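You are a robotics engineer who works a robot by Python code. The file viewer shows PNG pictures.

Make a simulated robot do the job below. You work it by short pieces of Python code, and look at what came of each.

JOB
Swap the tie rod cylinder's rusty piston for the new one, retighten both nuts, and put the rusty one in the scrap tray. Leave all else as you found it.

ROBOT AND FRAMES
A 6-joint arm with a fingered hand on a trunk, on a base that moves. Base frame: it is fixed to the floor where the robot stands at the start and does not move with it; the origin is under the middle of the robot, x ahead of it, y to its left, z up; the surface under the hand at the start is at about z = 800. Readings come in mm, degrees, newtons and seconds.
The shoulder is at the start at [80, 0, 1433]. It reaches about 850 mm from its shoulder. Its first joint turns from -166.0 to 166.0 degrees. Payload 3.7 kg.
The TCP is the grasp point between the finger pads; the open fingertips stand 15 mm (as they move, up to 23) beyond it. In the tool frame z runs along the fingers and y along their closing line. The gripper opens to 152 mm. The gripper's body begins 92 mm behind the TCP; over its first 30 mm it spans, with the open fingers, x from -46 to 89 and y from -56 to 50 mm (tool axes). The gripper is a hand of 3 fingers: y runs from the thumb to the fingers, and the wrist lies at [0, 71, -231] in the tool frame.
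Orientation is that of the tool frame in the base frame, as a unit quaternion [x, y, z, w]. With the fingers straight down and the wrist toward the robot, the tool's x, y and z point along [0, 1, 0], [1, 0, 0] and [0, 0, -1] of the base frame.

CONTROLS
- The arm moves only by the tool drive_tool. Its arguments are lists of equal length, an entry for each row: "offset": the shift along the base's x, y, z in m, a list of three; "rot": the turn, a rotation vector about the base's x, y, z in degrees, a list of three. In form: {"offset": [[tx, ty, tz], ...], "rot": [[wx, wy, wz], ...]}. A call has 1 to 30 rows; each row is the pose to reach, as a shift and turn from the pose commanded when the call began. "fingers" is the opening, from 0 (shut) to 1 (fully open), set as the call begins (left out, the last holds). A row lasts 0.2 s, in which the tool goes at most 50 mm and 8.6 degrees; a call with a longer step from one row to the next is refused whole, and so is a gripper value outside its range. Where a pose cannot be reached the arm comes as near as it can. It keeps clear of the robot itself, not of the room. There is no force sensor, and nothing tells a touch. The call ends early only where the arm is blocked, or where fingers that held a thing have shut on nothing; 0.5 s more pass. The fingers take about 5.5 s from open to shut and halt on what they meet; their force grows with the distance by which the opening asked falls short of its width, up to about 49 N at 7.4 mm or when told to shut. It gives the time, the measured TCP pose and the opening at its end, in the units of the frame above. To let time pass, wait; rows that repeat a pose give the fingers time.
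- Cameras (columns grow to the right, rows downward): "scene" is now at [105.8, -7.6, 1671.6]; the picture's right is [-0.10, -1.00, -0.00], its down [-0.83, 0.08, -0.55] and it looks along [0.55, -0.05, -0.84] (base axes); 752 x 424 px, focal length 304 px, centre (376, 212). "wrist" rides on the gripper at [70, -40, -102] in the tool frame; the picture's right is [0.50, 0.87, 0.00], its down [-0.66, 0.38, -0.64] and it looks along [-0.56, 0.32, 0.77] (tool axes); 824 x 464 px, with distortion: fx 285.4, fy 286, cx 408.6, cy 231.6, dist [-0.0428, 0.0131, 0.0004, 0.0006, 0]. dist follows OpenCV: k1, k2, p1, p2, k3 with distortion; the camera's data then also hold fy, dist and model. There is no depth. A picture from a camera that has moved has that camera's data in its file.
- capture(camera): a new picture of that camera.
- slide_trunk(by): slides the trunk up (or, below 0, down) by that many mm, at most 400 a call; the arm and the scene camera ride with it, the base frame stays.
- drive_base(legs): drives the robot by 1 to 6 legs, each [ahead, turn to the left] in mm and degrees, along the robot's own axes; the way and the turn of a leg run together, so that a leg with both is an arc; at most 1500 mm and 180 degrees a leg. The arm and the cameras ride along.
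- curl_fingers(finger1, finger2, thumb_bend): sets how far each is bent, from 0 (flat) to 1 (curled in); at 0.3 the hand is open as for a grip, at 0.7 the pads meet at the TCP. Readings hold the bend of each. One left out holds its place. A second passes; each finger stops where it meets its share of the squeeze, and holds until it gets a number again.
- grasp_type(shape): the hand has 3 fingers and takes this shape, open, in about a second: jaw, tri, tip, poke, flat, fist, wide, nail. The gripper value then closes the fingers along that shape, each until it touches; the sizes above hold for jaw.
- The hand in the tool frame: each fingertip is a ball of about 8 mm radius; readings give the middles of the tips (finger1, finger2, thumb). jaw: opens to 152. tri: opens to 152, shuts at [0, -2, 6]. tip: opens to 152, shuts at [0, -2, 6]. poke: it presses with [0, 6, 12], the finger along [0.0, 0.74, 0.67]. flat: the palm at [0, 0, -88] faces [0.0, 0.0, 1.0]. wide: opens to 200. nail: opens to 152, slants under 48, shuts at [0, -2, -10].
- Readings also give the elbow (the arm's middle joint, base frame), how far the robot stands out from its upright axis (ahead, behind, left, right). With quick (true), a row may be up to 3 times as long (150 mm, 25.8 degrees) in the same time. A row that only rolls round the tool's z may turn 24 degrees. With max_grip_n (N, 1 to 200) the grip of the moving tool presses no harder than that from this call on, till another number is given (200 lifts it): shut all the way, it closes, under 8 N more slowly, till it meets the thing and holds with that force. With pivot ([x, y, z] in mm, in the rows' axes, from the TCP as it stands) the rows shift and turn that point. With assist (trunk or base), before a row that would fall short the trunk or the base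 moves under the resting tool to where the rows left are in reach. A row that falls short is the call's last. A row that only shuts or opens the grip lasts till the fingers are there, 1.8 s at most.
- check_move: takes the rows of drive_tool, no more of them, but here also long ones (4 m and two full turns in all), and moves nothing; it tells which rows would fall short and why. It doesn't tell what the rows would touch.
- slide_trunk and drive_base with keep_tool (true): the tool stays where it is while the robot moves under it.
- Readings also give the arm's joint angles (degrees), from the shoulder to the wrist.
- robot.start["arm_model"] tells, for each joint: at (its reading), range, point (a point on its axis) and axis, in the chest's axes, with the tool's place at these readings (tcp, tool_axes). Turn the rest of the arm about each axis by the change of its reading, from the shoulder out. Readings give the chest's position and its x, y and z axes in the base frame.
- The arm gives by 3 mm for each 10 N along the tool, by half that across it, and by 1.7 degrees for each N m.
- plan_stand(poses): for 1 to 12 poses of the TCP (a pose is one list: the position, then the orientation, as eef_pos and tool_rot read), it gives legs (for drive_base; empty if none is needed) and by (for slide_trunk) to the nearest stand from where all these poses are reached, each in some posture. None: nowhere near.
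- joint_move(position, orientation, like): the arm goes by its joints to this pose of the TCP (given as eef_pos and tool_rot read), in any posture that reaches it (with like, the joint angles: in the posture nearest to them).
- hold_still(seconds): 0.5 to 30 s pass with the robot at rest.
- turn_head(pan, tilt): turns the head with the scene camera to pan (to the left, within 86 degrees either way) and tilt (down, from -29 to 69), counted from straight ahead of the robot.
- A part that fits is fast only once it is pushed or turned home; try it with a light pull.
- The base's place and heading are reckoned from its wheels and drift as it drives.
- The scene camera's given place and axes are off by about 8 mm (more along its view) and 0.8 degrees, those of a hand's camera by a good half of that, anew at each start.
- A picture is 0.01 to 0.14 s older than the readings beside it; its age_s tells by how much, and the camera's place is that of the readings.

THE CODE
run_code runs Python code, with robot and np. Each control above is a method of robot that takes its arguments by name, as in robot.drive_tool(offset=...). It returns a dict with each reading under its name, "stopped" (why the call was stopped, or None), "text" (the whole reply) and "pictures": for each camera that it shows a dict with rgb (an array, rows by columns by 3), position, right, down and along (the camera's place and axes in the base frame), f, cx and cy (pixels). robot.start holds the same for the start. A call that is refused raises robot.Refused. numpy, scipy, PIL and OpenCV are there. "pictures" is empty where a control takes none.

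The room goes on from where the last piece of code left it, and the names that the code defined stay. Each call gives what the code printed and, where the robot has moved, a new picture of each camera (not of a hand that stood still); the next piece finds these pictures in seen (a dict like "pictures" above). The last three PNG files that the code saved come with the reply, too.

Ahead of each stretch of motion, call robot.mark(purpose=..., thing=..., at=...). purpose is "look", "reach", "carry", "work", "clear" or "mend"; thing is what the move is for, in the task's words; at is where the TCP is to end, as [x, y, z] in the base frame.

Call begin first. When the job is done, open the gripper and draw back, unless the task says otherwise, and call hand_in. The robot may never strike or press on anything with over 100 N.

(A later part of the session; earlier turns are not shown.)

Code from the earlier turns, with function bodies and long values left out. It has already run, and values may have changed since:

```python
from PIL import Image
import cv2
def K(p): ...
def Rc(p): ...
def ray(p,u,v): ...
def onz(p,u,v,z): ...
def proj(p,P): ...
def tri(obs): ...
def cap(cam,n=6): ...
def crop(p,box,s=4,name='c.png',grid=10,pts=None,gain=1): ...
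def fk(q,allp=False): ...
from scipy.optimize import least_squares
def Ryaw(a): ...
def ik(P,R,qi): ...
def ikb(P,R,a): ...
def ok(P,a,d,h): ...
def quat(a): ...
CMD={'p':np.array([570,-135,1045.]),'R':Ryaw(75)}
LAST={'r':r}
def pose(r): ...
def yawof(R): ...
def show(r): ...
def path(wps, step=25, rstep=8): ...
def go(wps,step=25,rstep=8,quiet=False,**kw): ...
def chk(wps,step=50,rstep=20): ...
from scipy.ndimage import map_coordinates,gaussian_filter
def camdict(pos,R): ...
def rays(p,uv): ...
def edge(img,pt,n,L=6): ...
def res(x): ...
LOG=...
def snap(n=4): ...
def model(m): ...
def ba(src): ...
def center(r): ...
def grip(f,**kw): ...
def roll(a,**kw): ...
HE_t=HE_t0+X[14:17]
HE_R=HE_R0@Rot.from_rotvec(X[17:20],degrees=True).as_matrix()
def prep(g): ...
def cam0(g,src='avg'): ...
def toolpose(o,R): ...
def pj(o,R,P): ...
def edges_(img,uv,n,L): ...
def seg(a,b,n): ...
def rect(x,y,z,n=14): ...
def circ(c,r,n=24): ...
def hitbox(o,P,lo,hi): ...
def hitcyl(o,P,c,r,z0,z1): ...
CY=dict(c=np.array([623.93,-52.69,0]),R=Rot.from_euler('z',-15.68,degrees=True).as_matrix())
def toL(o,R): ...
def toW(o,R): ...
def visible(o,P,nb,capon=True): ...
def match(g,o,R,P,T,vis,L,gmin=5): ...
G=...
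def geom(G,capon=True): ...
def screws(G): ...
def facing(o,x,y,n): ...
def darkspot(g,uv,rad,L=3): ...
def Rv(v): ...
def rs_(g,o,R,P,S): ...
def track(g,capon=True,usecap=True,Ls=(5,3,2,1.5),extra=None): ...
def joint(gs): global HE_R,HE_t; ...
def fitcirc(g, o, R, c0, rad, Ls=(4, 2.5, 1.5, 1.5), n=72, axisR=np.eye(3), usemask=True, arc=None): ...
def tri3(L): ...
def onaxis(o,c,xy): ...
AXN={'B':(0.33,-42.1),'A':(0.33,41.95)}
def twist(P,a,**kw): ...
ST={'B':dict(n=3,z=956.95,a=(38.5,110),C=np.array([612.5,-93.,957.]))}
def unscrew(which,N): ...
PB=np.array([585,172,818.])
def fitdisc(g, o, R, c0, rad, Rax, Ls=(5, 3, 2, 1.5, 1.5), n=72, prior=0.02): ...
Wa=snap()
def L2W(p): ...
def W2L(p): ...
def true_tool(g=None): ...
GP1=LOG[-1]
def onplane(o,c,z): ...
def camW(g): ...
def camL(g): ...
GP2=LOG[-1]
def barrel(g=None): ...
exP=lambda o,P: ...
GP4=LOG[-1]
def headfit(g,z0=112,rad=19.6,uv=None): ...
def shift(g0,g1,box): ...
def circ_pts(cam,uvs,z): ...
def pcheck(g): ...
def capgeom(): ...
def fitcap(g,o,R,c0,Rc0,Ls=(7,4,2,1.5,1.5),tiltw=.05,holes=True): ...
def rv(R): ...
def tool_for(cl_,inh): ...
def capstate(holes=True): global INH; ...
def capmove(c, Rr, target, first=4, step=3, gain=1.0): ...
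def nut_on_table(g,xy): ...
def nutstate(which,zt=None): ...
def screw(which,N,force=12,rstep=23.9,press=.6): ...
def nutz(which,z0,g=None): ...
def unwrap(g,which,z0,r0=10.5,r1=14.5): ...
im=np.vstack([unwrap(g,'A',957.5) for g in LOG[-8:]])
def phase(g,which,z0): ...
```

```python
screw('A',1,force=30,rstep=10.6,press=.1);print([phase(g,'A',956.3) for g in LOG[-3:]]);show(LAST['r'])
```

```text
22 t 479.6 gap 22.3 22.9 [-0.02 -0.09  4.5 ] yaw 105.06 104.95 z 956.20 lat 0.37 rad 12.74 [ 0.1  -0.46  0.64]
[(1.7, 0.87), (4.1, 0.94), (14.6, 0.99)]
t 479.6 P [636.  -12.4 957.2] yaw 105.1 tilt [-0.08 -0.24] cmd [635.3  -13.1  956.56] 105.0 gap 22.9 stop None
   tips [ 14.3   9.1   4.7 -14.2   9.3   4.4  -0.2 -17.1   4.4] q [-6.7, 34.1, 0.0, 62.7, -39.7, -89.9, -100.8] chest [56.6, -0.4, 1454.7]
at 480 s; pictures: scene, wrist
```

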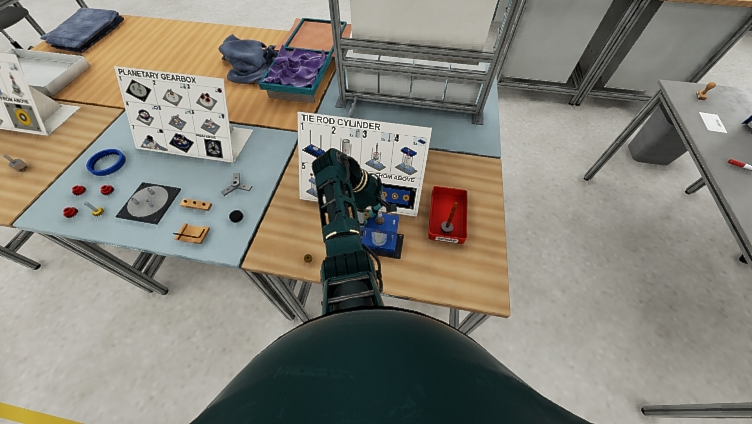

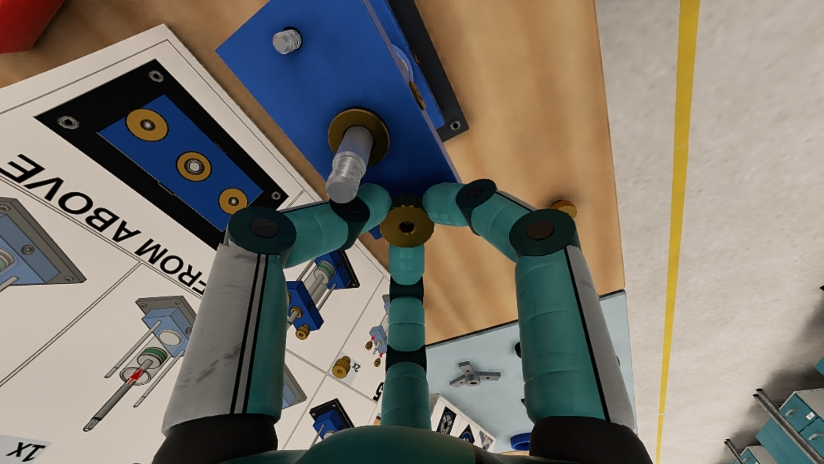

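```python
screw('A',1,force=30,rstep=10.6,press=.1);print([phase(g,'A',956.2) for g in LOG[-3:]]);show(LAST['r'])
```

```text
23 t 486.1 gap 21.6 22.8 [-0.58  0.98  5.23] yaw 105.17 105.13 z 956.23 lat 0.28 rad 12.72 [-0.68 -0.63  0.33]
[(14.6, 0.99), (15.6, 0.95), (8.9, 0.84)]
t 486.1 P [635.  -13.4 956.1] yaw 105.2 tilt [0. 0.] cmd [635.3  -13.1  956.43] 105.0 gap 22.8 stop None
   tips [ 14.8   8.4   5.2 -15.5   9.3   4.7  -0.1 -16.1   5.8] q [-6.6, 33.9, 0.0, 63.0, -39.6, -89.7, -101.0] chest [56.3, -0.7, 1453.4]
at 486 s; pictures: scene, wrist
```

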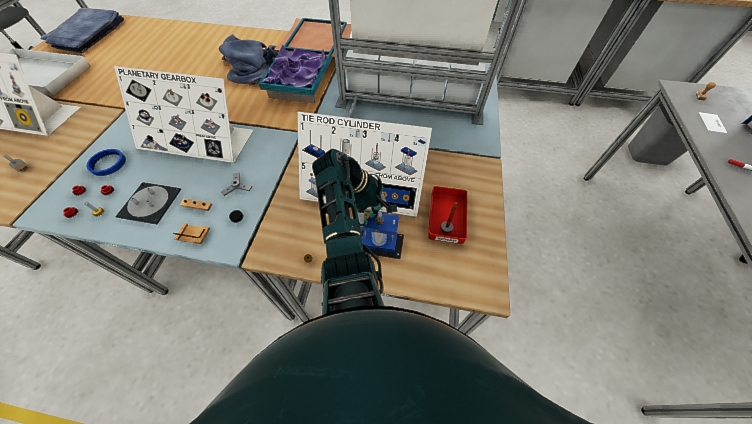

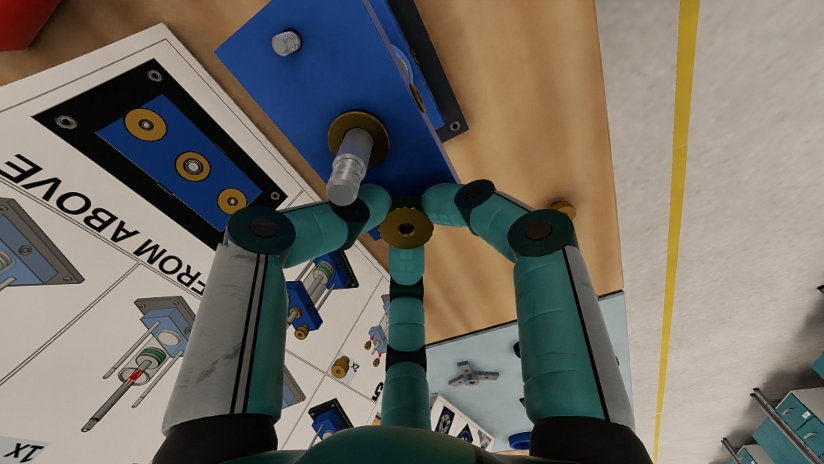

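```python
gs=[LOG[-11],LOG[-9],LOG[-7],LOG[-5],LOG[-3],LOG[-1]]
ims=[]
def rect_view(g,c,half,s=12):
    o,R=g['cam'];uv=pj(o,R,c)[0];M=np.array([[1/s,0,uv[0]-half],[0,1/s,uv[1]-half]])
    return cv2.warpAffine((255*(g['W']['rgb']/255.)**.6).astype(np.uint8),M,(2*half*s,2*half*s),flags=cv2.INTER_CUBIC|cv2.WARP_INVERSE_MAP)
for g in gs:
    print(nutz('A',956.4,g),g['fit'][0]);o,R=g['cam']
    c,Rr=fitcap(g,o,R,(0.3,-.1,938.3),np.eye(3),holes=False,Ls=(2,1.5,1.5))
    t,rr,_=fitcirc(g,o,R,(0.2,-.2,983.6),4.,usemask=False,Ls=(2,1.5),arc=lambda d:d>0)
    print('   cap',c,rv(Rr),'rodtop',onaxis(o,t,(0.2,-.2)))
Image.fromarray(np.vstack([np.hstack([rect_view(g,(0.3,-42,944),20,6) for g in gs]),np.hstack([rect_view(g,(0.3,42,952),40,3) for g in gs]),np.hstack([rect_view(g,(0.3,0,960),60,2) for g in gs])])).save('c1.png')
for g in (LOG[-8],LOG[-6],LOG[-4],LOG[-2]): print(nutz('A',956.4,g),g['fit'][0])
k=[i for i,g in enumerate(LOG) if g['W'] is Wa][0]
for g in LOG[k-1:k+6]: print('first',nutz('A',956.4,g),g['fit'][0],phase(g,'A',956.4),round(yawof(g['R'])))
```

```text
(np.float64(956.7979509028316), np.float64(0.07511643976432825), np.float64(12.776448395292523)) 87
  capfit n 93 res 0.10
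   cap [  0.36  -0.12 938.28] [ 0.32 -0.05  0.06] rodtop [  0.27  -0.34 983.3 ]
(np.float64(956.735799279124), np.float64(0.0900915931731521), np.float64(12.69647756999348)) 83
  capfit n 93 res 0.10
   cap [  0.33  -0.13 938.35] [0.27 0.01 0.  ] rodtop [  0.24  -0.27 983.33]
(np.float64(956.5656143560532), np.float64(0.1940696958506725), np.float64(12.74955133417077)) 90
  capfit n 93 res 0.11
   cap [  0.34   0.21 938.33] [ 0.15  0.05 -0.04] rodtop [  0.1   -0.   983.75]
(np.float64(956.215969488452), np.float64(0.41356960621726657), np.float64(12.708388023938145)) 50
  capfit n 66 res 0.14
   cap [  0.64  -0.08 937.86] [ 0.05 -0.1  -0.17] rodtop [  0.34  -0.38 983.44]
(np.float64(956.1994118217219), np.float64(0.3720711359564313), np.float64(12.712096332226485)) 46
  capfit n 72 res 0.16
   cap [  0.27  -0.2  938.09] [-0.1  -0.18  0.24] rodtop [  0.39  -0.46 983.19]
(np.float64(956.228146520104), np.float64(0.2819432786876978), np.float64(12.683851217186083)) 48
  capfit n 67 res 0.11
   cap [ -0.01   0.01 938.49] [-0.68 -0.18 -0.02] rodtop [  0.22  -0.22 982.54]
(np.float64(956.896462462199), np.float64(0.09016545395672426), np.float64(12.664739440068264)) 85
(np.float64(956.7201979880826), np.float64(0.07855939183840953), np.float64(12.690400232111488)) 85
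(np.float64(956.170201436263), np.float64(0.14028027497393947), np.float64(12.69333753783722)) 79
(np.float64(956.3257852164699), np.float64(0.5431059571525662), np.float64(12.616219786372818)) 87
first (np.float64(956.1424107050514), np.float64(0.23002957377734382), np.float64(12.665581185459555)) 54 (1.6, 0.94) 106
first (np.float64(956.342290024483), np.float64(0.2165994060004674), np.float64(12.645887142217168)) 83 (2.7, 0.85) 101
first (np.float64(956.5688350565422), np.float64(0.10703112947858467), np.float64(12.6427375663356)) 84 (2.6, 0.98) 167
first (np.float64(956.3875007303294), np.float64(0.021915144209745382), np.float64(12.64849013432292)) 37 (2.2, 0.93) 167
first (np.float64(956.5816133796772), np.float64(0.053351462391837606), np.float64(12.742563366906019)) 89 (17.1, 0.9) 169
first (np.float64(956.8270702412989), np.float64(0.03892889991310681), np.float64(12.734714584012586)) 88 (9.6, 1.06) 169
first (np.float64(956.9467756910122), np.float64(0.05733378509693271), np.float64(12.738156982171459)) 87 (1.0, 1.05) 169
at 486 s; pictures: c1.png
```

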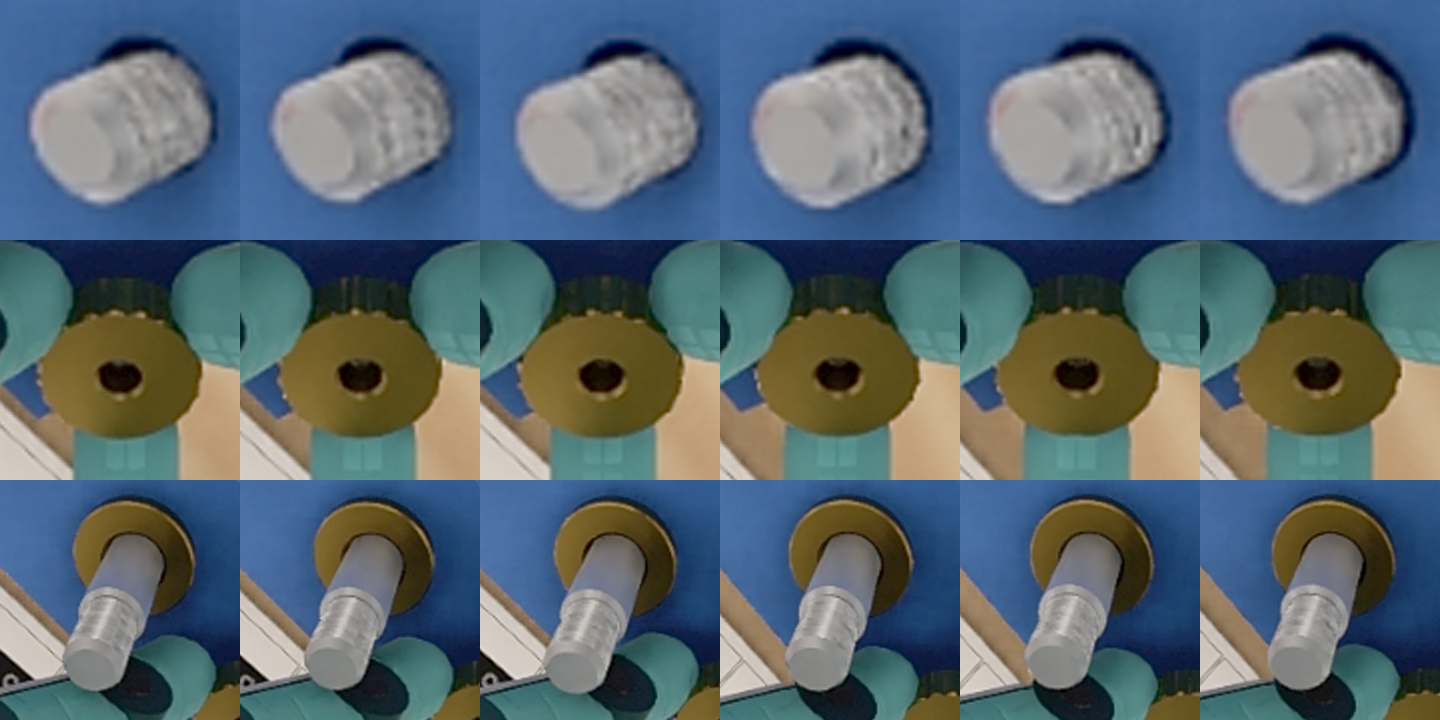

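```python
sift=cv2.SIFT_create(3000,contrastThreshold=.02)
def feats(g):
    if 'sift' not in g:
        prep(g);a=cv2.resize(cv2.cvtColor(g['W']['rgb'],cv2.COLOR_RGB2GRAY),None,fx=1,fy=1);k,d=sift.detectAndCompute(a,(~g['mask']).astype(np.uint8));g['sift']=(np.array([p.pt for p in k]),d)
    return g['sift']
def mt(g0,g1):
    (k0,d0),(k1,d1)=feats(g0),feats(g1);m=[a for a,b in cv2.BFMatcher().knnMatch(d0,d1,2) if a.distance<.7*b.distance]
    return k0[[a.queryIdx for a in m]],k1[[a.trainIdx for a in m]]
pts=[]
for g0,g1 in ((GP2,GP4),(LOG[11],GP1),(LOG[11],LOG[k]),(GP2,LOG[k])):
    for u0,u1 in zip(*mt(g0,g1)):
        X_,e=tri([(camL(g0),*u0),(camL(g1),*u1)])
        if np.abs(e).max()<.8 and 110<X_[0]<260 and X_[2]>810: pts.append(X_)
pts=np.array(pts);s=least_squares(lambda x:pts[:,0]-(x[0]+x[1]*(pts[:,2]-800)),[125,.3],loss='cauchy',f_scale=1);SG=s.x;print(len(pts),SG,np.median(abs(s.fun)))
def sign_ortho(g,cam):
    yy,zz=np.meshgrid(np.arange(-110,310,.6),np.arange(805,1060,.6));P=np.stack([SG[0]+SG[1]*(zz-800),yy,zz],-1);o,R=cam
    Pf=P.reshape(-1,3);uv=pj(o,R,Pf);c=(Pf-o)@R;uv[(c[:,2]<10)|(np.hypot(c[:,0],c[:,1])>1.9*c[:,2])]=-50;uv=uv.reshape(*yy.shape,2).astype(np.float32)
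    a=cv2.cvtColor(g['W']['rgb'],cv2.COLOR_RGB2GRAY);im=cv2.remap(a,uv[...,0],uv[...,1],cv2.INTER_CUBIC)
    ok=~g['mask'];ok[200:,140:680]=False
    m=cv2.remap(ok.astype(np.uint8),uv[...,0],uv[...,1],cv2.INTER_NEAREST);m=cv2.erode(m,np.ones((25,25)))
    im=np.clip(im*(200/np.percentile(im[m>0],80)),0,255).astype(np.uint8)
    return im,m,P
def signpose(g,ref):
    cam=g['cam'];i0,m0,P=sign_ortho(ref,ref['cam']);Pm,Tm,nb=geom(G);S_=screws(G)
    gb=dict(m=tuple(a[g['m'][0]<nb] for a in g['m']),s=g['s']);rb=dict(m=tuple(a[ref['m'][0]<nb] for a in ref['m']),s=ref['s'])
    for it in range(2):
        i1,m1,_=sign_ortho(g,cam);p0=cv2.goodFeaturesToTrack(i0,300,.03,8,mask=m0&m1)
        p1,st,_=cv2.calcOpticalFlowPyrLK(i0,i1,p0,None,winSize=(21,21),maxLevel=1);p0=p0[st>0];p1=p1[st>0]
        to3=lambda p:np.c_[SG[0]+SG[1]*(5+.6*p[:,1]),-110+.6*p[:,0],805+.6*p[:,1]]
        uv=pj(*cam,to3(p1));X0=to3(p0)
        s=least_squares(lambda x:np.r_[(pj(cam[0]+x[:3],Rv(x[3:])@cam[1],X0)-uv).ravel(),.4*rs_(gb,cam[0]+x[:3],Rv(x[3:])@cam[1],Pm,S_)],np.zeros(6),loss='cauchy',f_scale=.15)
        cam=(cam[0]+s.x[:3],Rv(s.x[3:])@cam[1])
    return cam,len(X0),np.median(abs(s.fun))
def tiltinfo(g,ref,which='A'):
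    nutz(which,956.4,g);cam,n,e=signpose(g,ref)
    import io,contextlib
    with contextlib.redirect_stdout(io.StringIO()): c,Rr=fitcap(g,*cam,(0.3,-.1,938.3),np.eye(3),holes=False,Ls=(2.5,1.5,1.5))
    cn,rad,_=fitcirc(g,*cam,(*AXN[which],956.3),12.7,usemask=False,Ls=(3,1.5,1.5))
    print('yaw %.0f n %d e %.2f'%(yawof(g['R']),n,e),'cap',c,rv(Rr),'zA %.2f zB %.2f'%((c+Rr@[0,42,0])[2],(c-Rr@[0,42,0])[2]),'nut %.2f'%onaxis(cam[0],cn,AXN[which])[2])
REF100=LOG[k];REF168=LOG[k+1];IA=len(LOG)
for g in [REF100]+gs: tiltinfo(g,REF100)
for g in (REF168,LOG[-10],LOG[-8],LOG[-6],LOG[-4],LOG[-2]): tiltinfo(g,REF168)
```

```text
311 [119.76   0.58] 1.3758077249849237
yaw 101 n 30 e 0.00 cap [  0.4   -0.19 938.12] [0.01 0.06 0.06] zA 938.13 zB 938.11 nut 956.32
yaw 100 n 28 e 0.03 cap [  0.41  -0.03 937.97] [ 0.27 -0.02 -0.12] zA 938.16 zB 937.77 nut 956.68
yaw 100 n 28 e 0.03 cap [  0.39  -0.1  937.96] [ 0.27  0.05 -0.14] zA 938.16 zB 937.76 nut 956.49
yaw 100 n 28 e 0.03 cap [  0.41  -0.11 938.13] [ 0.27  0.06 -0.09] zA 938.33 zB 937.94 nut 956.19
yaw 105 n 25 e 0.03 cap [  0.49  -0.02 937.92] [ 0.23 -0.07 -0.18] zA 938.09 zB 937.75 nut 956.18
yaw 105 n 26 e 0.03 cap [  0.14   0.03 937.63] [-0.18 -0.23  0.17] zA 937.49 zB 937.76 nut 955.93
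yaw 105 n 25 e 0.03 cap [ -0.03   0.25 937.89] [-0.71 -0.16 -0.04] zA 937.37 zB 938.42 nut 955.86
yaw 167 n 95 e 0.00 cap [  0.19   0.34 937.83] [-0.4   0.43  0.05] zA 937.54 zB 938.12 nut 956.60
yaw 169 n 93 e 0.04 cap [  0.23   0.28 937.98] [-0.34  0.09  0.09] zA 937.74 zB 938.23 nut 957.15
yaw 169 n 95 e 0.04 cap [  0.31   0.31 937.98] [-0.23  0.17  0.1 ] zA 937.81 zB 938.15 nut 956.90
yaw 168 n 95 e 0.04 cap [  0.28   0.29 937.95] [-0.28  0.3   0.13] zA 937.74 zB 938.15 nut 956.64
yaw 168 n 95 e 0.03 cap [  0.12   0.28 938.  ] [-0.27  0.15  0.08] zA 937.81 zB 938.20 nut 956.51
yaw 168 n 95 e 0.03 cap [  0.03   0.36 937.9 ] [-0.35  0.03  0.41] zA 937.65 zB 938.16 nut 956.34
at 486 s; pictures: none, as the robot has not moved
```

```python
robot.mark(purpose="mend",thing="left nut",at=[635.3,-13.1,956.6])
P=CMD['p'].copy()
r=go([(P+[0,0,.2],169)],rstep=16,quiet=True);snap();tiltinfo(LOG[-1],REF168)
r=go([(CMD['p'],None)],fingers=.24,quiet=True)
r=twist(P,100.5);snap();tiltinfo(LOG[-1],REF100);gs2=[gs[1],gs[3],gs[4],gs[5],LOG[-1]]
Image.fromarray(np.hstack([rect_view(g,(0.3,-42,944),20,6) for g in gs2])).save('c1.png')
print([phase(g,'A',956.2) for g in LOG[-3:]])
```

```text
yaw 169 n 95 e 0.03 cap [ -0.05   0.23 937.94] [-0.38  0.18 -0.14] zA 937.67 zB 938.22 nut 956.50
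yaw 101 n 28 e 0.03 cap [  0.12  -0.03 937.96] [-0.45 -0.04 -0.37] zA 937.63 zB 938.29 nut 956.01
[(8.9, 0.84), (17.5, 0.89), (0.2, 0.9)]
at 490 s; pictures: scene, wrist, c1.png
```

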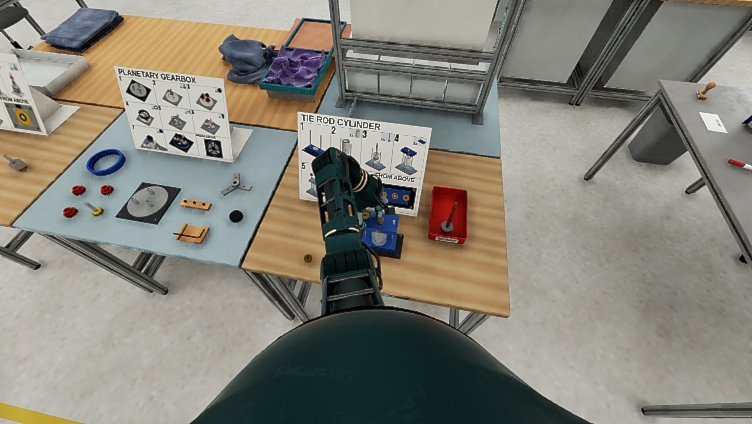

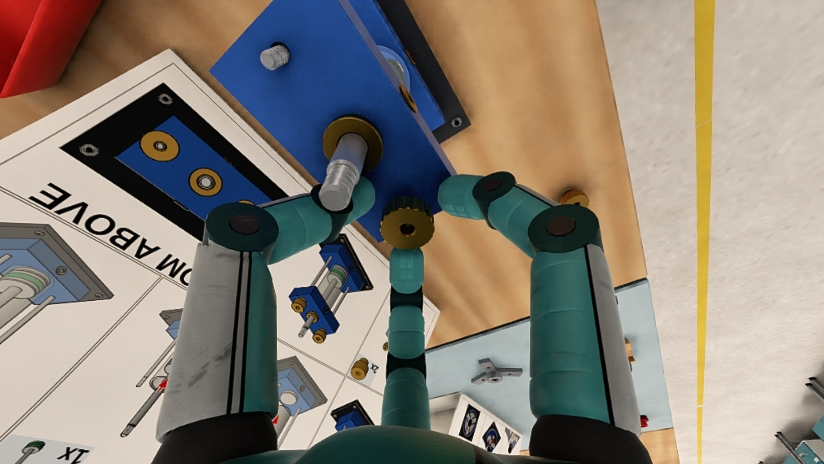

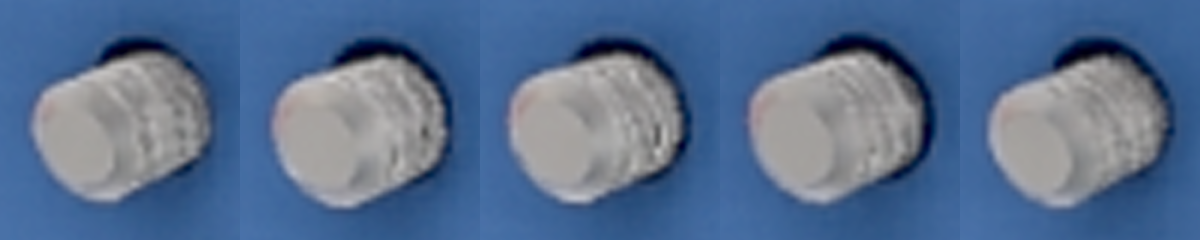

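```python
r=go([(P,None)],fingers=0,max_grip_n=12,quiet=True)
r=go([(P+[0,0,.2],168)],rstep=17,quiet=True);snap();tiltinfo(LOG[-1],REF168)
robot.mark(purpose="clear",thing="left nut",at=[635,-13,1005])
r=go([(CMD['p'],None)],fingers=.25,quiet=True);snap();tiltinfo(LOG[-1],REF168);print([phase(g,'A',956.3) for g in LOG[-3:]])
r=go([(P+[0,0,20],164,10),(P+[0,3,48],158,14)],quiet=True)
robot.mark(purpose="reach",thing="right nut",at=PB.tolist())
r=go([([605,80,1000],153),([588,155,950],150),([585,172,885],150),([585,172,841],150,15)],step=32)
W=snap();d=nut_on_table(LOG[-1],(585,172.5))
```

```text
yaw 168 n 95 e 0.04 cap [ -0.1    0.13 938.03] [-0.17  0.1  -0.07] zA 937.91 zB 938.15 nut 956.65
yaw 168 n 95 e 0.05 cap [ -0.08   0.19 937.87] [-0.41  0.28  0.03] zA 937.57 zB 938.18 nut 956.57
[(0.2, 0.9), (10.2, 0.97), (11.5, 0.79)]
t 498.4 P [583.8 172.5 842.1] yaw 149.8 tilt [ 0.16 -0.04] cmd [585. 172. 841.] 150.0 gap 37.8 stop None
   tips [ 23.2  13.1   6.3 -22.9  12.8   6.4  -0.5 -25.8   6.7] q [-28.2, 28.7, 0.0, 46.9, -39.9, -58.8, -105.6] chest [56.1, -0.0, 1454.3]
nut [583.99 173.8  817.  ] 12.573935975212523 tool [583.96 172.77 842.72] diff [  0.03   1.03 -25.72]
at 498 s; pictures: scene, wrist
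```

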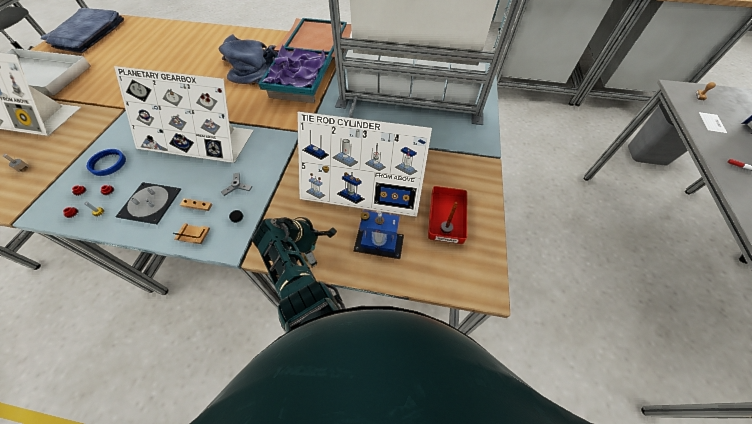

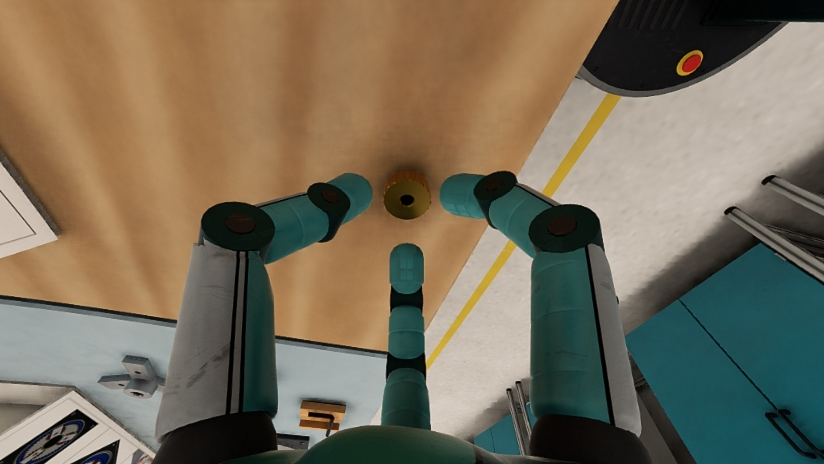

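```python
p=np.array([584.9,172.6,817.3])
r=go([(p,150)],step=7,fingers=.22);W=snap();g0=LOG[-1]
r=grip(0,max_grip_n=7);W=snap();g1=LOG[-1]
for g in (g0,g1):
    c,ax,pp=fitdisc(g,HE_t,HE_R,(0,0,1),12.65,np.eye(3));print(c,np.degrees(ax[:2]))
crop(W,(360,175,455,260),8,'c2.png',gain=1.5)
```

```text
t 499.6 P [583.  173.5 818.6] yaw 150.0 tilt [ 0.06 -0.1 ] cmd [584.9 172.6 817.3] 150.0 gap 32.4 stop None
   tips [ 20.8  11.9   5.6 -21.7  12.3   5.9   0.8 -25.5   6.4] q [-28.3, 32.8, 0.0, 33.5, -44.2, -51.9, -97.9] chest [56.3, 0.2, 1454.3]
grip 0 t 501.2 gap 20.3 ctr [-0.62 -0.68  6.03] 18.6 P [583.4, 173.1, 818.4] chest [56.0, 0.1, 1454.3]
[-1.15  0.15  3.32] [-0.95  1.12]
[ 0.15 -0.72  1.51] [0.45 3.07]
at 501 s; pictures: scene, wrist, c2.png
```

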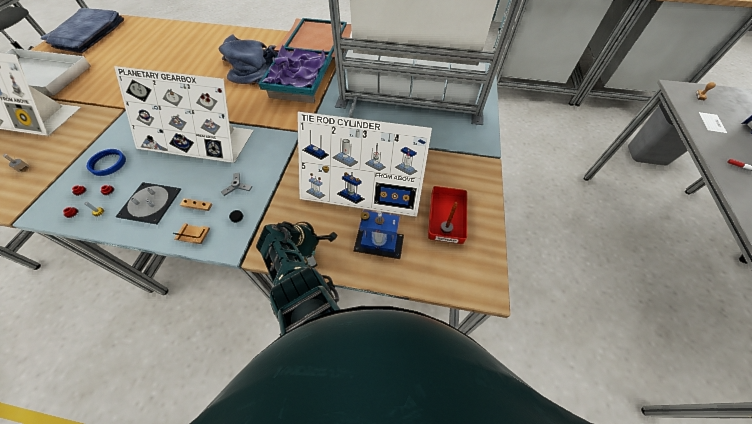

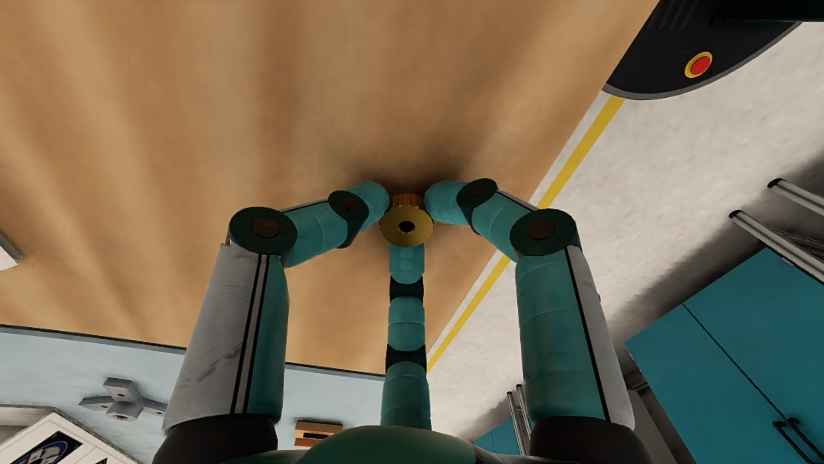

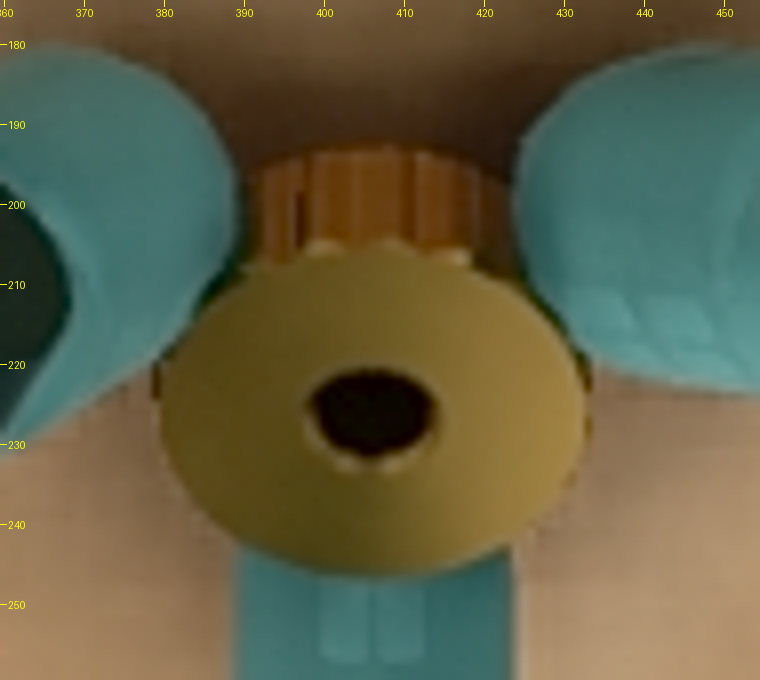

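```python
robot.mark(purpose="carry",thing="right nut",at=[612.4,-94,961])
HB=np.array([612.4,-93.7,977.])
r=go([(p+[0,0,20],150,10),([583,168,900],148),([572,120,980],138),([568,30,1014],124),([580,-60,1016],112),(HB+[-4,-3,25],107,20),(HB,107,8)],step=32)
ZT=1.4
e,f=nutstate('B')
```

```text
t 505.8 P [612.2 -94.3 976.4] yaw 107.4 tilt [0. 0.] cmd [612.4 -93.7 977. ] 107.0 gap 21.6 stop None
   tips [ 15.7   8.3   5.8 -16.6   8.9   6.4   0.4 -17.    6.8] q [3.2, 28.8, 0.0, 76.6, -37.0, -89.3, -115.4] chest [56.3, -0.0, 1454.3]
(102, 2, 0.16, array([ 0.73,  0.12,  0.08, -0.07, -0.02,  0.02])) 
 disc [ 1.02 -0.83  0.01] tilt [ 1.7  -1.09] fixed-z [ 0.08 -0.29  1.4 ] tips [-0.59  0.88  6.33] 
 top-axis [ -0.03   1.06 975.53] tilt shift of foot [-0.25 -0.56] tool-cmd [ 0.14  0.35 -0.07] z on axis 976.44 lat 0.50
at 506 s; pictures: scene, wrist, c1.png
```

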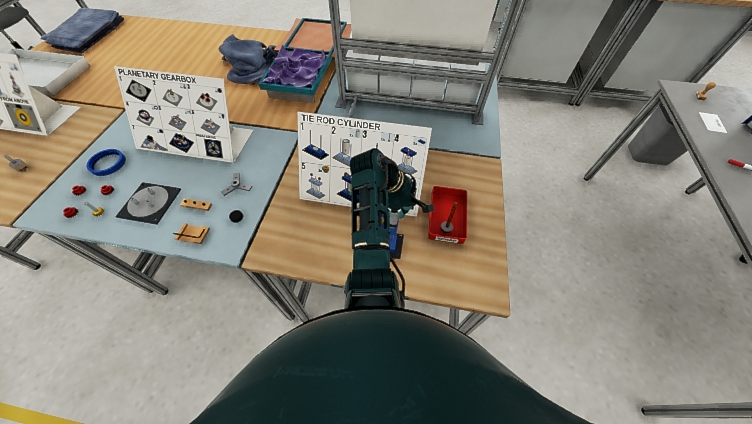

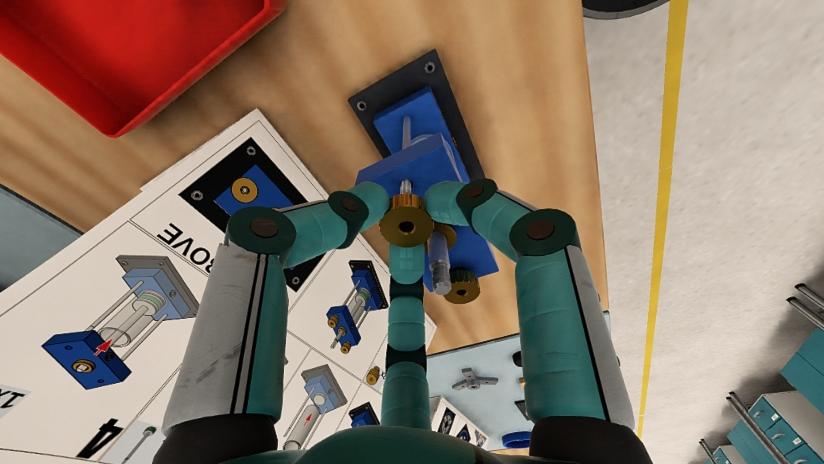

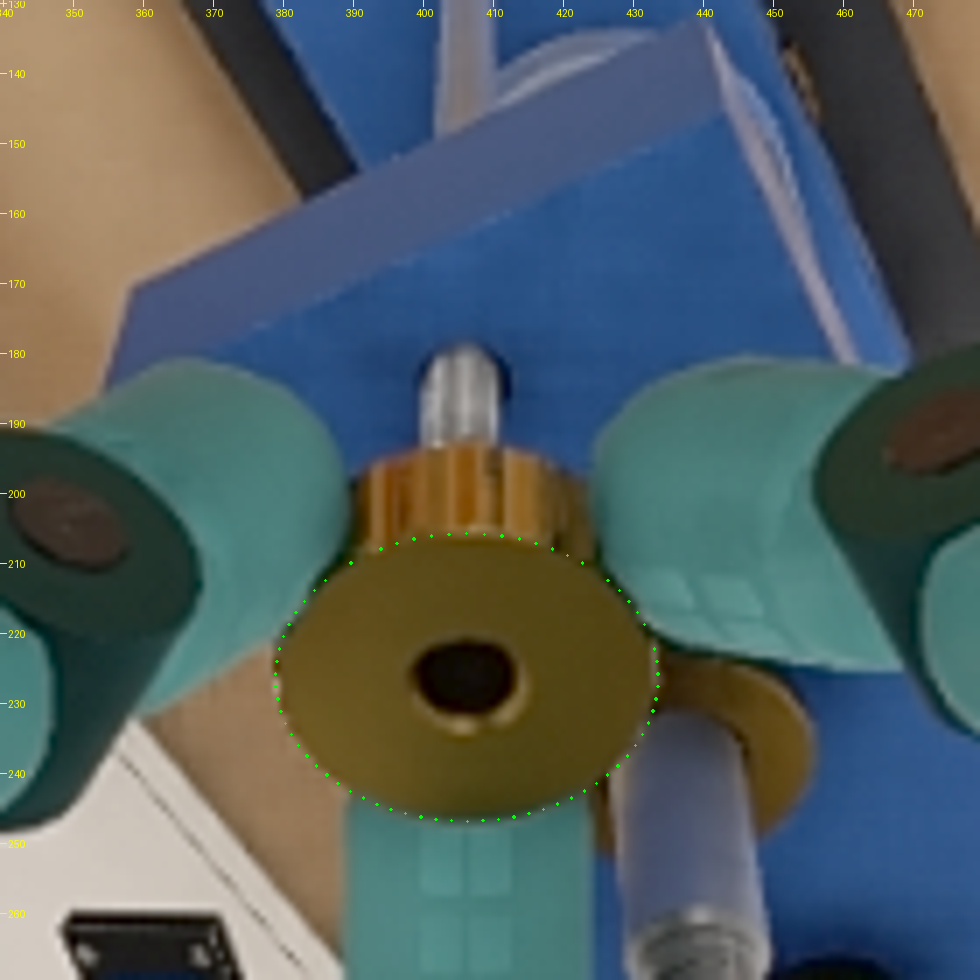

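```python
HB2=HB+CY['R']@[.25,-.55,0]
r=go([([*HB2[:2],973],107.5,4),([*HB2[:2],965.5],108,1.9)])
e,f=nutstate('B')
```

```text
t 507.3 P [612.5 -94.6 966.1] yaw 108.2 tilt [-0.02  0.11] cmd [612.49 -94.3  965.5 ] 108.0 gap 21.6 stop None
   tips [ 15.7   8.3   5.8 -16.6   8.9   6.4   0.4 -17.    6.8] q [3.4, 28.3, 0.0, 75.2, -36.7, -87.0, -115.1] chest [56.3, -0.0, 1454.3]
(101, 2, 0.12, array([ 0.54, -0.15, -0.32,  0.01,  0.  ,  0.  ])) 
 disc [ 4.74 -3.67 -5.92] tilt [ 3.08 -4.15] fixed-z [-0.19 -1.01  1.4 ] tips [-0.59  0.88  6.33] 
 top-axis [  0.94  -0.39 964.62] tilt shift of foot [-0.11 -1.59] tool-cmd [ 0.1  -0.12  0.52] z on axis 964.86 lat 0.22
at 507 s; pictures: scene, wrist, c1.png
```

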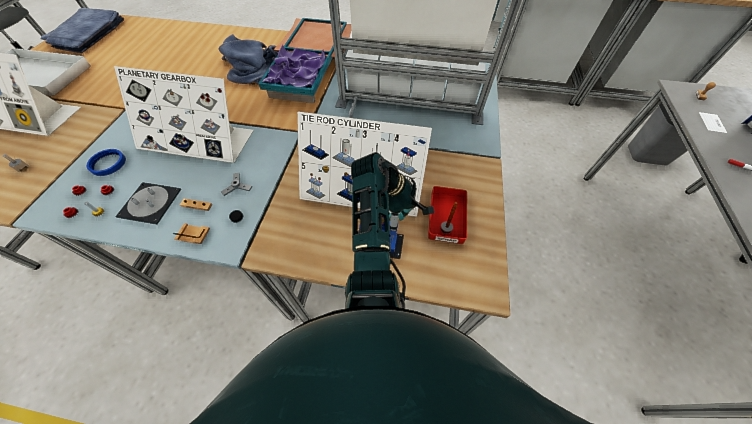

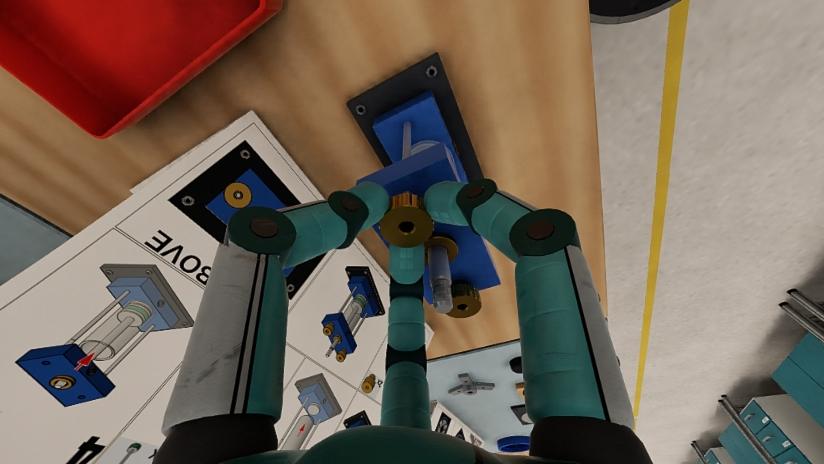

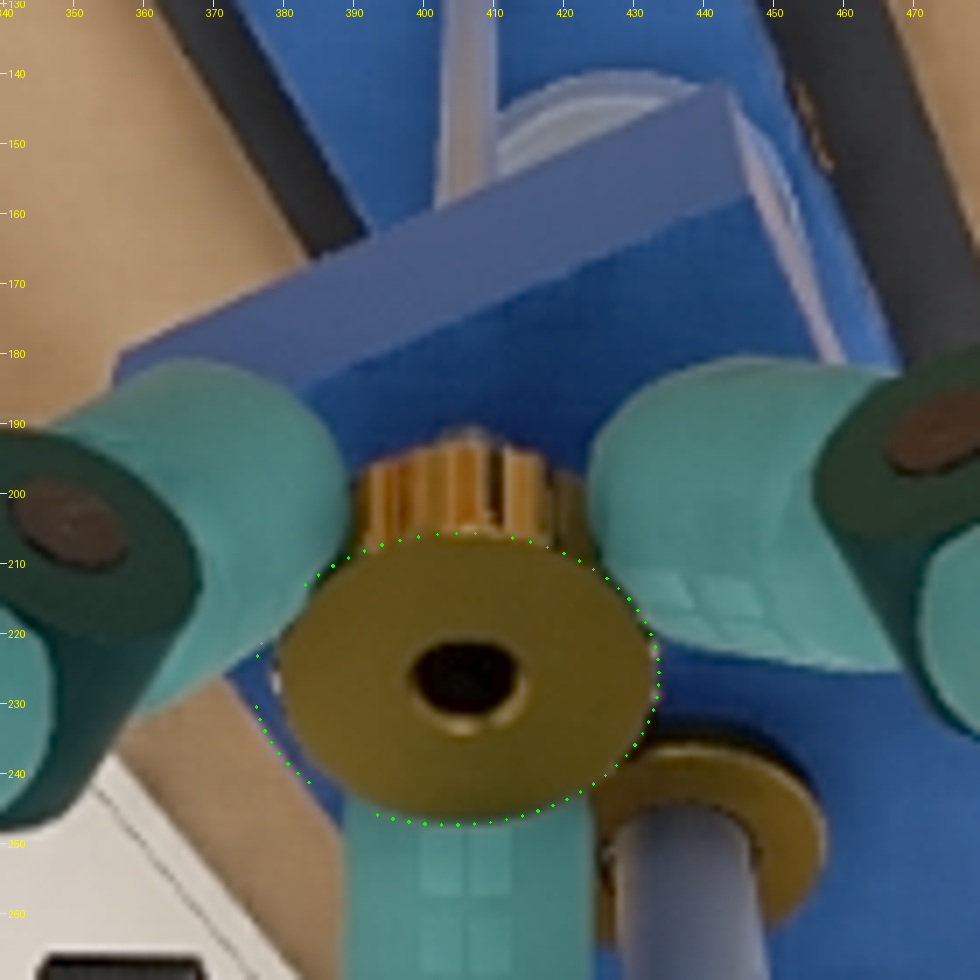

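```python
robot.mark(purpose="work",thing="right nut",at=[612.5,-93.5,957])
chk([([612.5,-94.0,959.8],109),([612.7,-93.4,959.6],39)])
r=go([([612.5,-94.0,959.8],109,2)]);snap();print(nutz('B',960.6),true_tool())
r=go([([612.7,-93.4,959.6],39)],rstep=12);snap();print(nutz('B',960.4),true_tool())
ST['B'].update(n=1,z=nutz('B',960.4)[0],C=np.array([612.6,-93.3,957.]),a=(39,109))
if not r['stopped']: screw('B',5)
```

```text
every row is in reach
fingertips at the last pose, as now bent (base frame): [[609.0, -75.0, 954.0], [629.0, -100.0, 954.0], [598.0, -105.0, 954.0]]
t 508.1 P [613.4 -93.2 961. ] yaw 108.9 tilt [-0.11 -0.02] cmd [612.5 -94.  959.8] 109.0 gap 21.5 stop None
   tips [ 15.7   8.3   5.8 -16.6   8.9   6.4  -0.2 -19.3   5.4] q [3.4, 28.2, 0.0, 74.3, -36.6, -85.9, -115.1] chest [56.5, -0.0, 1454.3]
(np.float64(960.7333998143239), np.float64(0.42845044825102957), np.float64(12.726166473237004)) (array([613.1 , -93.85, 961.07]), np.float64(108.78143280100888), array([-0.06,  0.08]))
t 509.7 P [613.6 -93.2 960.8] yaw 38.9 tilt [-0.25 -0.26] cmd [612.7 -93.4 959.6] 39.0 gap 21.5 stop None
   tips [ 15.7   8.3   5.8 -16.6   8.9   6.4  -0.2 -19.3   5.4] q [5.1, 48.5, 0.0, 35.2, -29.2, -112.3, -48.5] chest [56.6, 0.4, 1453.8]
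(np.float64(960.4518920301648), np.float64(0.21345897950183468), np.float64(12.653644393429731)) (array([613.14, -94.24, 961.21]), np.float64(38.960223886961366), array([-0.4 , -0.45]))
2 t 515.4 gap 22.2 21.6 [-0.4  -0.72  6.1 ] yaw 38.82 38.83 z 960.51 lat 0.37 rad 12.51 [ 0.98 -0.48  1.9 ]
3 t 521.4 gap 20.6 20.6 [-1.35  0.61  5.67] yaw 39.18 39.14 z 960.39 lat 0.02 rad 12.54 [-0.68 -0.1   1.79]
4 t 526.6 gap 17.7 18.2 [-0.69  0.04  6.43] yaw 38.92 38.83 z 960.04 lat 0.23 rad 12.56 [ 0.08 -0.67  1.33]
5 t 531.6 gap 23.3 22.8 [ 0.31 -0.98  5.77] yaw 38.92 39.01 z 959.84 lat 0.35 rad 12.58 [ 1.48 -0.17  0.75]
6 t 536.2 gap 22.0 21.7 [-0.35 -2.57  5.63] yaw 38.66 38.83 z 959.64 lat 0.25 rad 12.55 [ 1.53 -0.13  0.97]
at 536 s; pictures: scene, wrist
```

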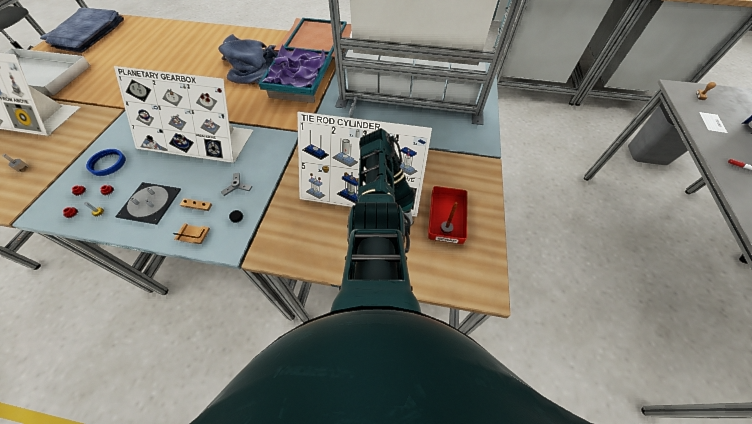

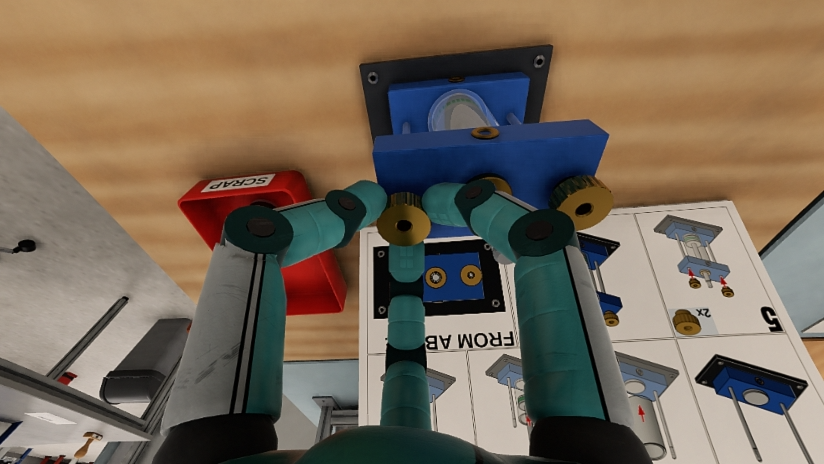

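```python
ST['B']['C']=np.array([612.2,-93.3,956.6])
screw('B',14,press=.3)
REF40=LOG[4];REF110=LOG[7]
tiltinfo(REF40,REF40,'B');tiltinfo(LOG[5],REF40,'B')
for g in LOG[-5::2]: tiltinfo(g,REF40,'B')
print([phase(g,'B',957) for g in LOG[-6:]])
```

```text
7 t 541.4 gap 20.9 20.4 [-0.13  0.7   5.87] yaw 39.07 38.99 z 959.42 lat 0.21 rad 12.62 [ 0.9  -0.87  0.89]
8 t 546.6 gap 23.8 23.5 [-0.66 -0.72  5.2 ] yaw 38.71 38.79 z 959.29 lat 0.34 rad 12.54 [0.77 0.01 1.21]
9 t 551.5 gap 23.0 23.8 [-0.58 -0.74  5.37] yaw 38.82 38.81 z 959.10 lat 0.22 rad 12.56 [ 1.17 -0.09  0.8 ]
10 t 556.2 gap 21.2 19.8 [-0.56 -1.03  6.2 ] yaw 39.07 39.10 z 958.87 lat 0.13 rad 12.60 [ 0.4  -0.05  1.45]
11 t 561.3 gap 19.9 20.0 [-0.17 -0.13  5.9 ] yaw 38.92 38.81 z 958.74 lat 0.28 rad 12.55 [ 0.33 -0.4   0.92]
12 t 566.6 gap 19.6 19.3 [-0.47 -0.46  6.17] yaw 38.92 38.84 z 958.46 lat 0.22 rad 12.60 [ 0.64 -0.27  0.8 ]
13 t 572.4 gap 21.8 22.9 [ 0.27 -0.2   5.4 ] yaw 38.66 38.77 z 958.43 lat 0.39 rad 12.53 [ 1.11 -0.88  1.46]
14 t 577.6 gap 21.3 21.0 [0.17 0.39 5.53] yaw 38.92 38.93 z 958.14 lat 0.17 rad 12.57 [ 0.46 -1.24  1.11]
15 t 583.2 gap 20.9 20.5 [-0.   -0.74  5.63] yaw 39.07 39.06 z 957.93 lat 0.24 rad 12.57 [ 0.5  -0.16  0.96]
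16 t 588.2 gap 19.5 19.6 [-0.66 -0.45  6.2 ] yaw 38.92 38.85 z 957.69 lat 0.26 rad 12.60 [ 0.74 -0.53  1.37]
17 t 593.1 gap 21.8 21.7 [0.01 0.24 5.97] yaw 38.82 38.87 z 957.49 lat 0.29 rad 12.61 [ 0.58 -0.42  1.06]
18 t 598.8 gap 20.9 20.8 [-0.12  0.22  5.83] yaw 39.07 39.03 z 957.32 lat 0.39 rad 12.55 [ 0.55 -0.27  0.78]
19 t 603.4 gap 18.8 18.8 [0.   0.32 6.5 ] yaw 38.82 38.94 z 956.96 lat 0.30 rad 12.57 [ 0.62 -0.68  0.55]
20 t 608.5 gap 23.4 22.8 [-0.45  0.59  6.07] yaw 38.92 38.92 z 956.77 lat 0.28 rad 12.59 [ 0.52 -0.43  0.6 ]
yaw 42 n 42 e 0.01 cap [  0.37  -0.13 938.23] [0.31 0.17 0.13] zA 938.46 zB 938.00 nut 956.27
yaw 42 n 42 e 0.03 cap [  0.34  -0.15 938.07] [ 0.69 -0.24  0.35] zA 938.57 zB 937.56 nut 956.26
yaw 39 n 42 e 0.03 cap [ -0.47  -0.47 939.61] [-1.43 -0.41 -0.81] zA 938.57 zB 940.66 nut 957.00
yaw 39 n 41 e 0.03 cap [ -0.67  -0.41 940.09] [-2.17 -0.28 -1.14] zA 938.51 zB 941.68 nut 956.74
yaw 39 n 41 e 0.03 cap [ -0.58  -0.39 939.9 ] [-2.13  0.   -1.18] zA 938.34 zB 941.45 nut 956.52
[(4.8, 0.29), (1.2, 0.63), (9.6, 0.1), (4.7, 0.27), (11.0, 0.21), (11.1, 0.41)]
at 608 s; pictures: scene, wrist
```

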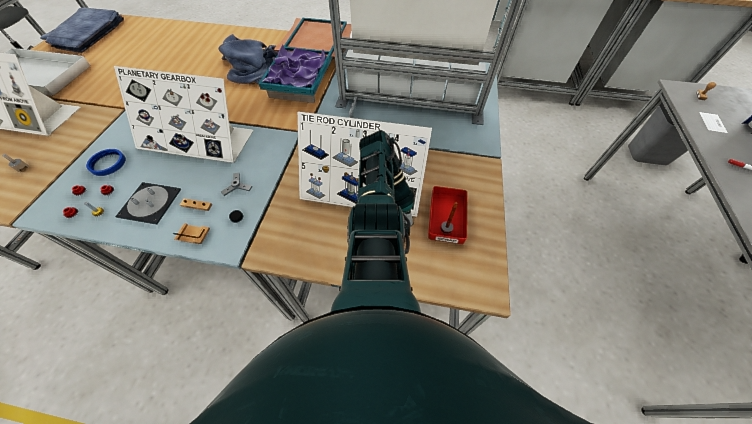

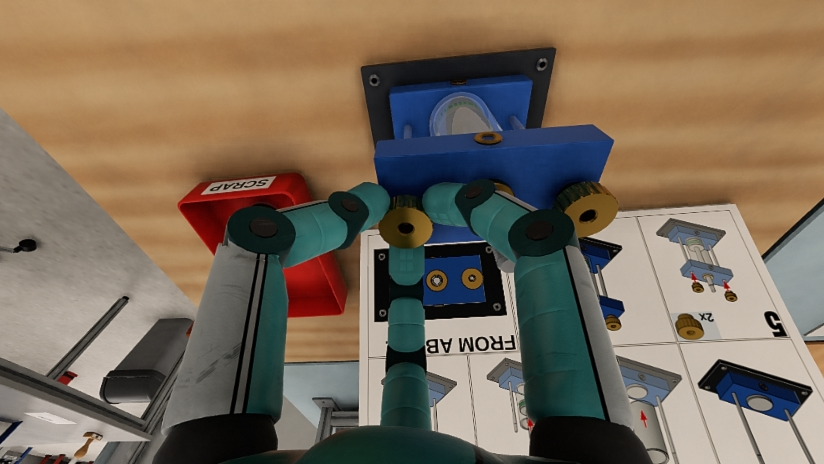

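```python
for g in (REF110,LOG[11],LOG[-4],LOG[-2]): tiltinfo(g,REF110,'B')
ST['B']['a']=(45,108)
screw('B',2,force=30,rstep=10.6,press=.1);show(LAST['r'])
for g in (LOG[-4],LOG[-2]): tiltinfo(g,REF110,'B')
for g in (LOG[-3],LOG[-1]): tiltinfo(g,REF40,'B')
print([phase(g,'B',956.3) for g in LOG[-5:]])
def strip(gs,which):
    im=np.vstack([unwrap(g,which,956.3) for g in gs]);Image.fromarray((255*(np.clip(im,0,255)/255)**.55).astype(np.uint8)).resize((1440,80*len(gs)),Image.BICUBIC).save('c1.png')
    Image.fromarray(np.hstack([rect_view(g,(*AXN[which],953),35,4) for g in gs[-5:]])).save('c2.png')
strip(LOG[-5:],'B')
```

```text
yaw 106 n 28 e 0.01 cap [  0.39  -0.22 938.38] [-0.26  0.3  -0.04] zA 938.19 zB 938.57 nut 956.88
yaw 110 n 24 e 0.04 cap [  0.39  -0.28 938.34] [-0.12  0.25  0.02] zA 938.25 zB 938.43 nut 957.13
yaw 109 n 26 e 0.04 cap [  0.19  -0.22 938.16] [-0.11  0.53 -0.18] zA 938.08 zB 938.24 nut 957.18
yaw 109 n 26 e 0.04 cap [  0.13  -0.3  938.27] [-0.2   0.56 -0.16] zA 938.12 zB 938.41 nut 956.83
21 t 614.6 gap 22.4 21.9 [-1.54 -1.39  5.73] yaw 45.18 45.15 z 956.68 lat 0.37 rad 12.62 [ 1.11  1.5  -0.01]
22 t 620.2 gap 22.2 21.7 [-1.13 -1.05  5.7 ] yaw 45.44 45.13 z 956.35 lat 0.31 rad 12.71 [ 1.29  1.12 -0.1 ]
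t 620.2 P [613.5 -93.  956.9] yaw 45.4 tilt [-0.02 -0.36] cmd [612.2  -93.3  956.54] 45.0 gap 21.7 stop None
   tips [ 14.    8.3   5.7 -15.6   9.3   5.2   0.1 -18.8   6.2] q [4.4, 46.0, 0.0, 39.4, -31.9, -110.6, -54.3] chest [57.0, -0.7, 1454.8]
yaw 108 n 26 e 0.04 cap [  0.17  -0.32 938.22] [-0.26  0.68 -0.22] zA 938.03 zB 938.41 nut 956.87
yaw 108 n 26 e 0.04 cap [  0.17  -0.24 938.17] [-0.08  0.42 -0.19] zA 938.12 zB 938.23 nut 956.75
yaw 45 n 22 e 0.04 cap [ -0.69  -0.6  939.98] [-1.84  0.04 -1.08] zA 938.63 zB 941.33 nut 956.28
yaw 45 n 24 e 0.04 cap [ -0.6   -0.45 939.54] [-1.55 -0.31 -0.39] zA 938.41 zB 940.68 nut 955.93
[(11.1, 0.41), (17.8, 0.32), (5.4, 0.37), (11.2, 0.29), (16.1, 0.6)]
at 620 s; pictures: scene, wrist, c1.png, c2.png
```

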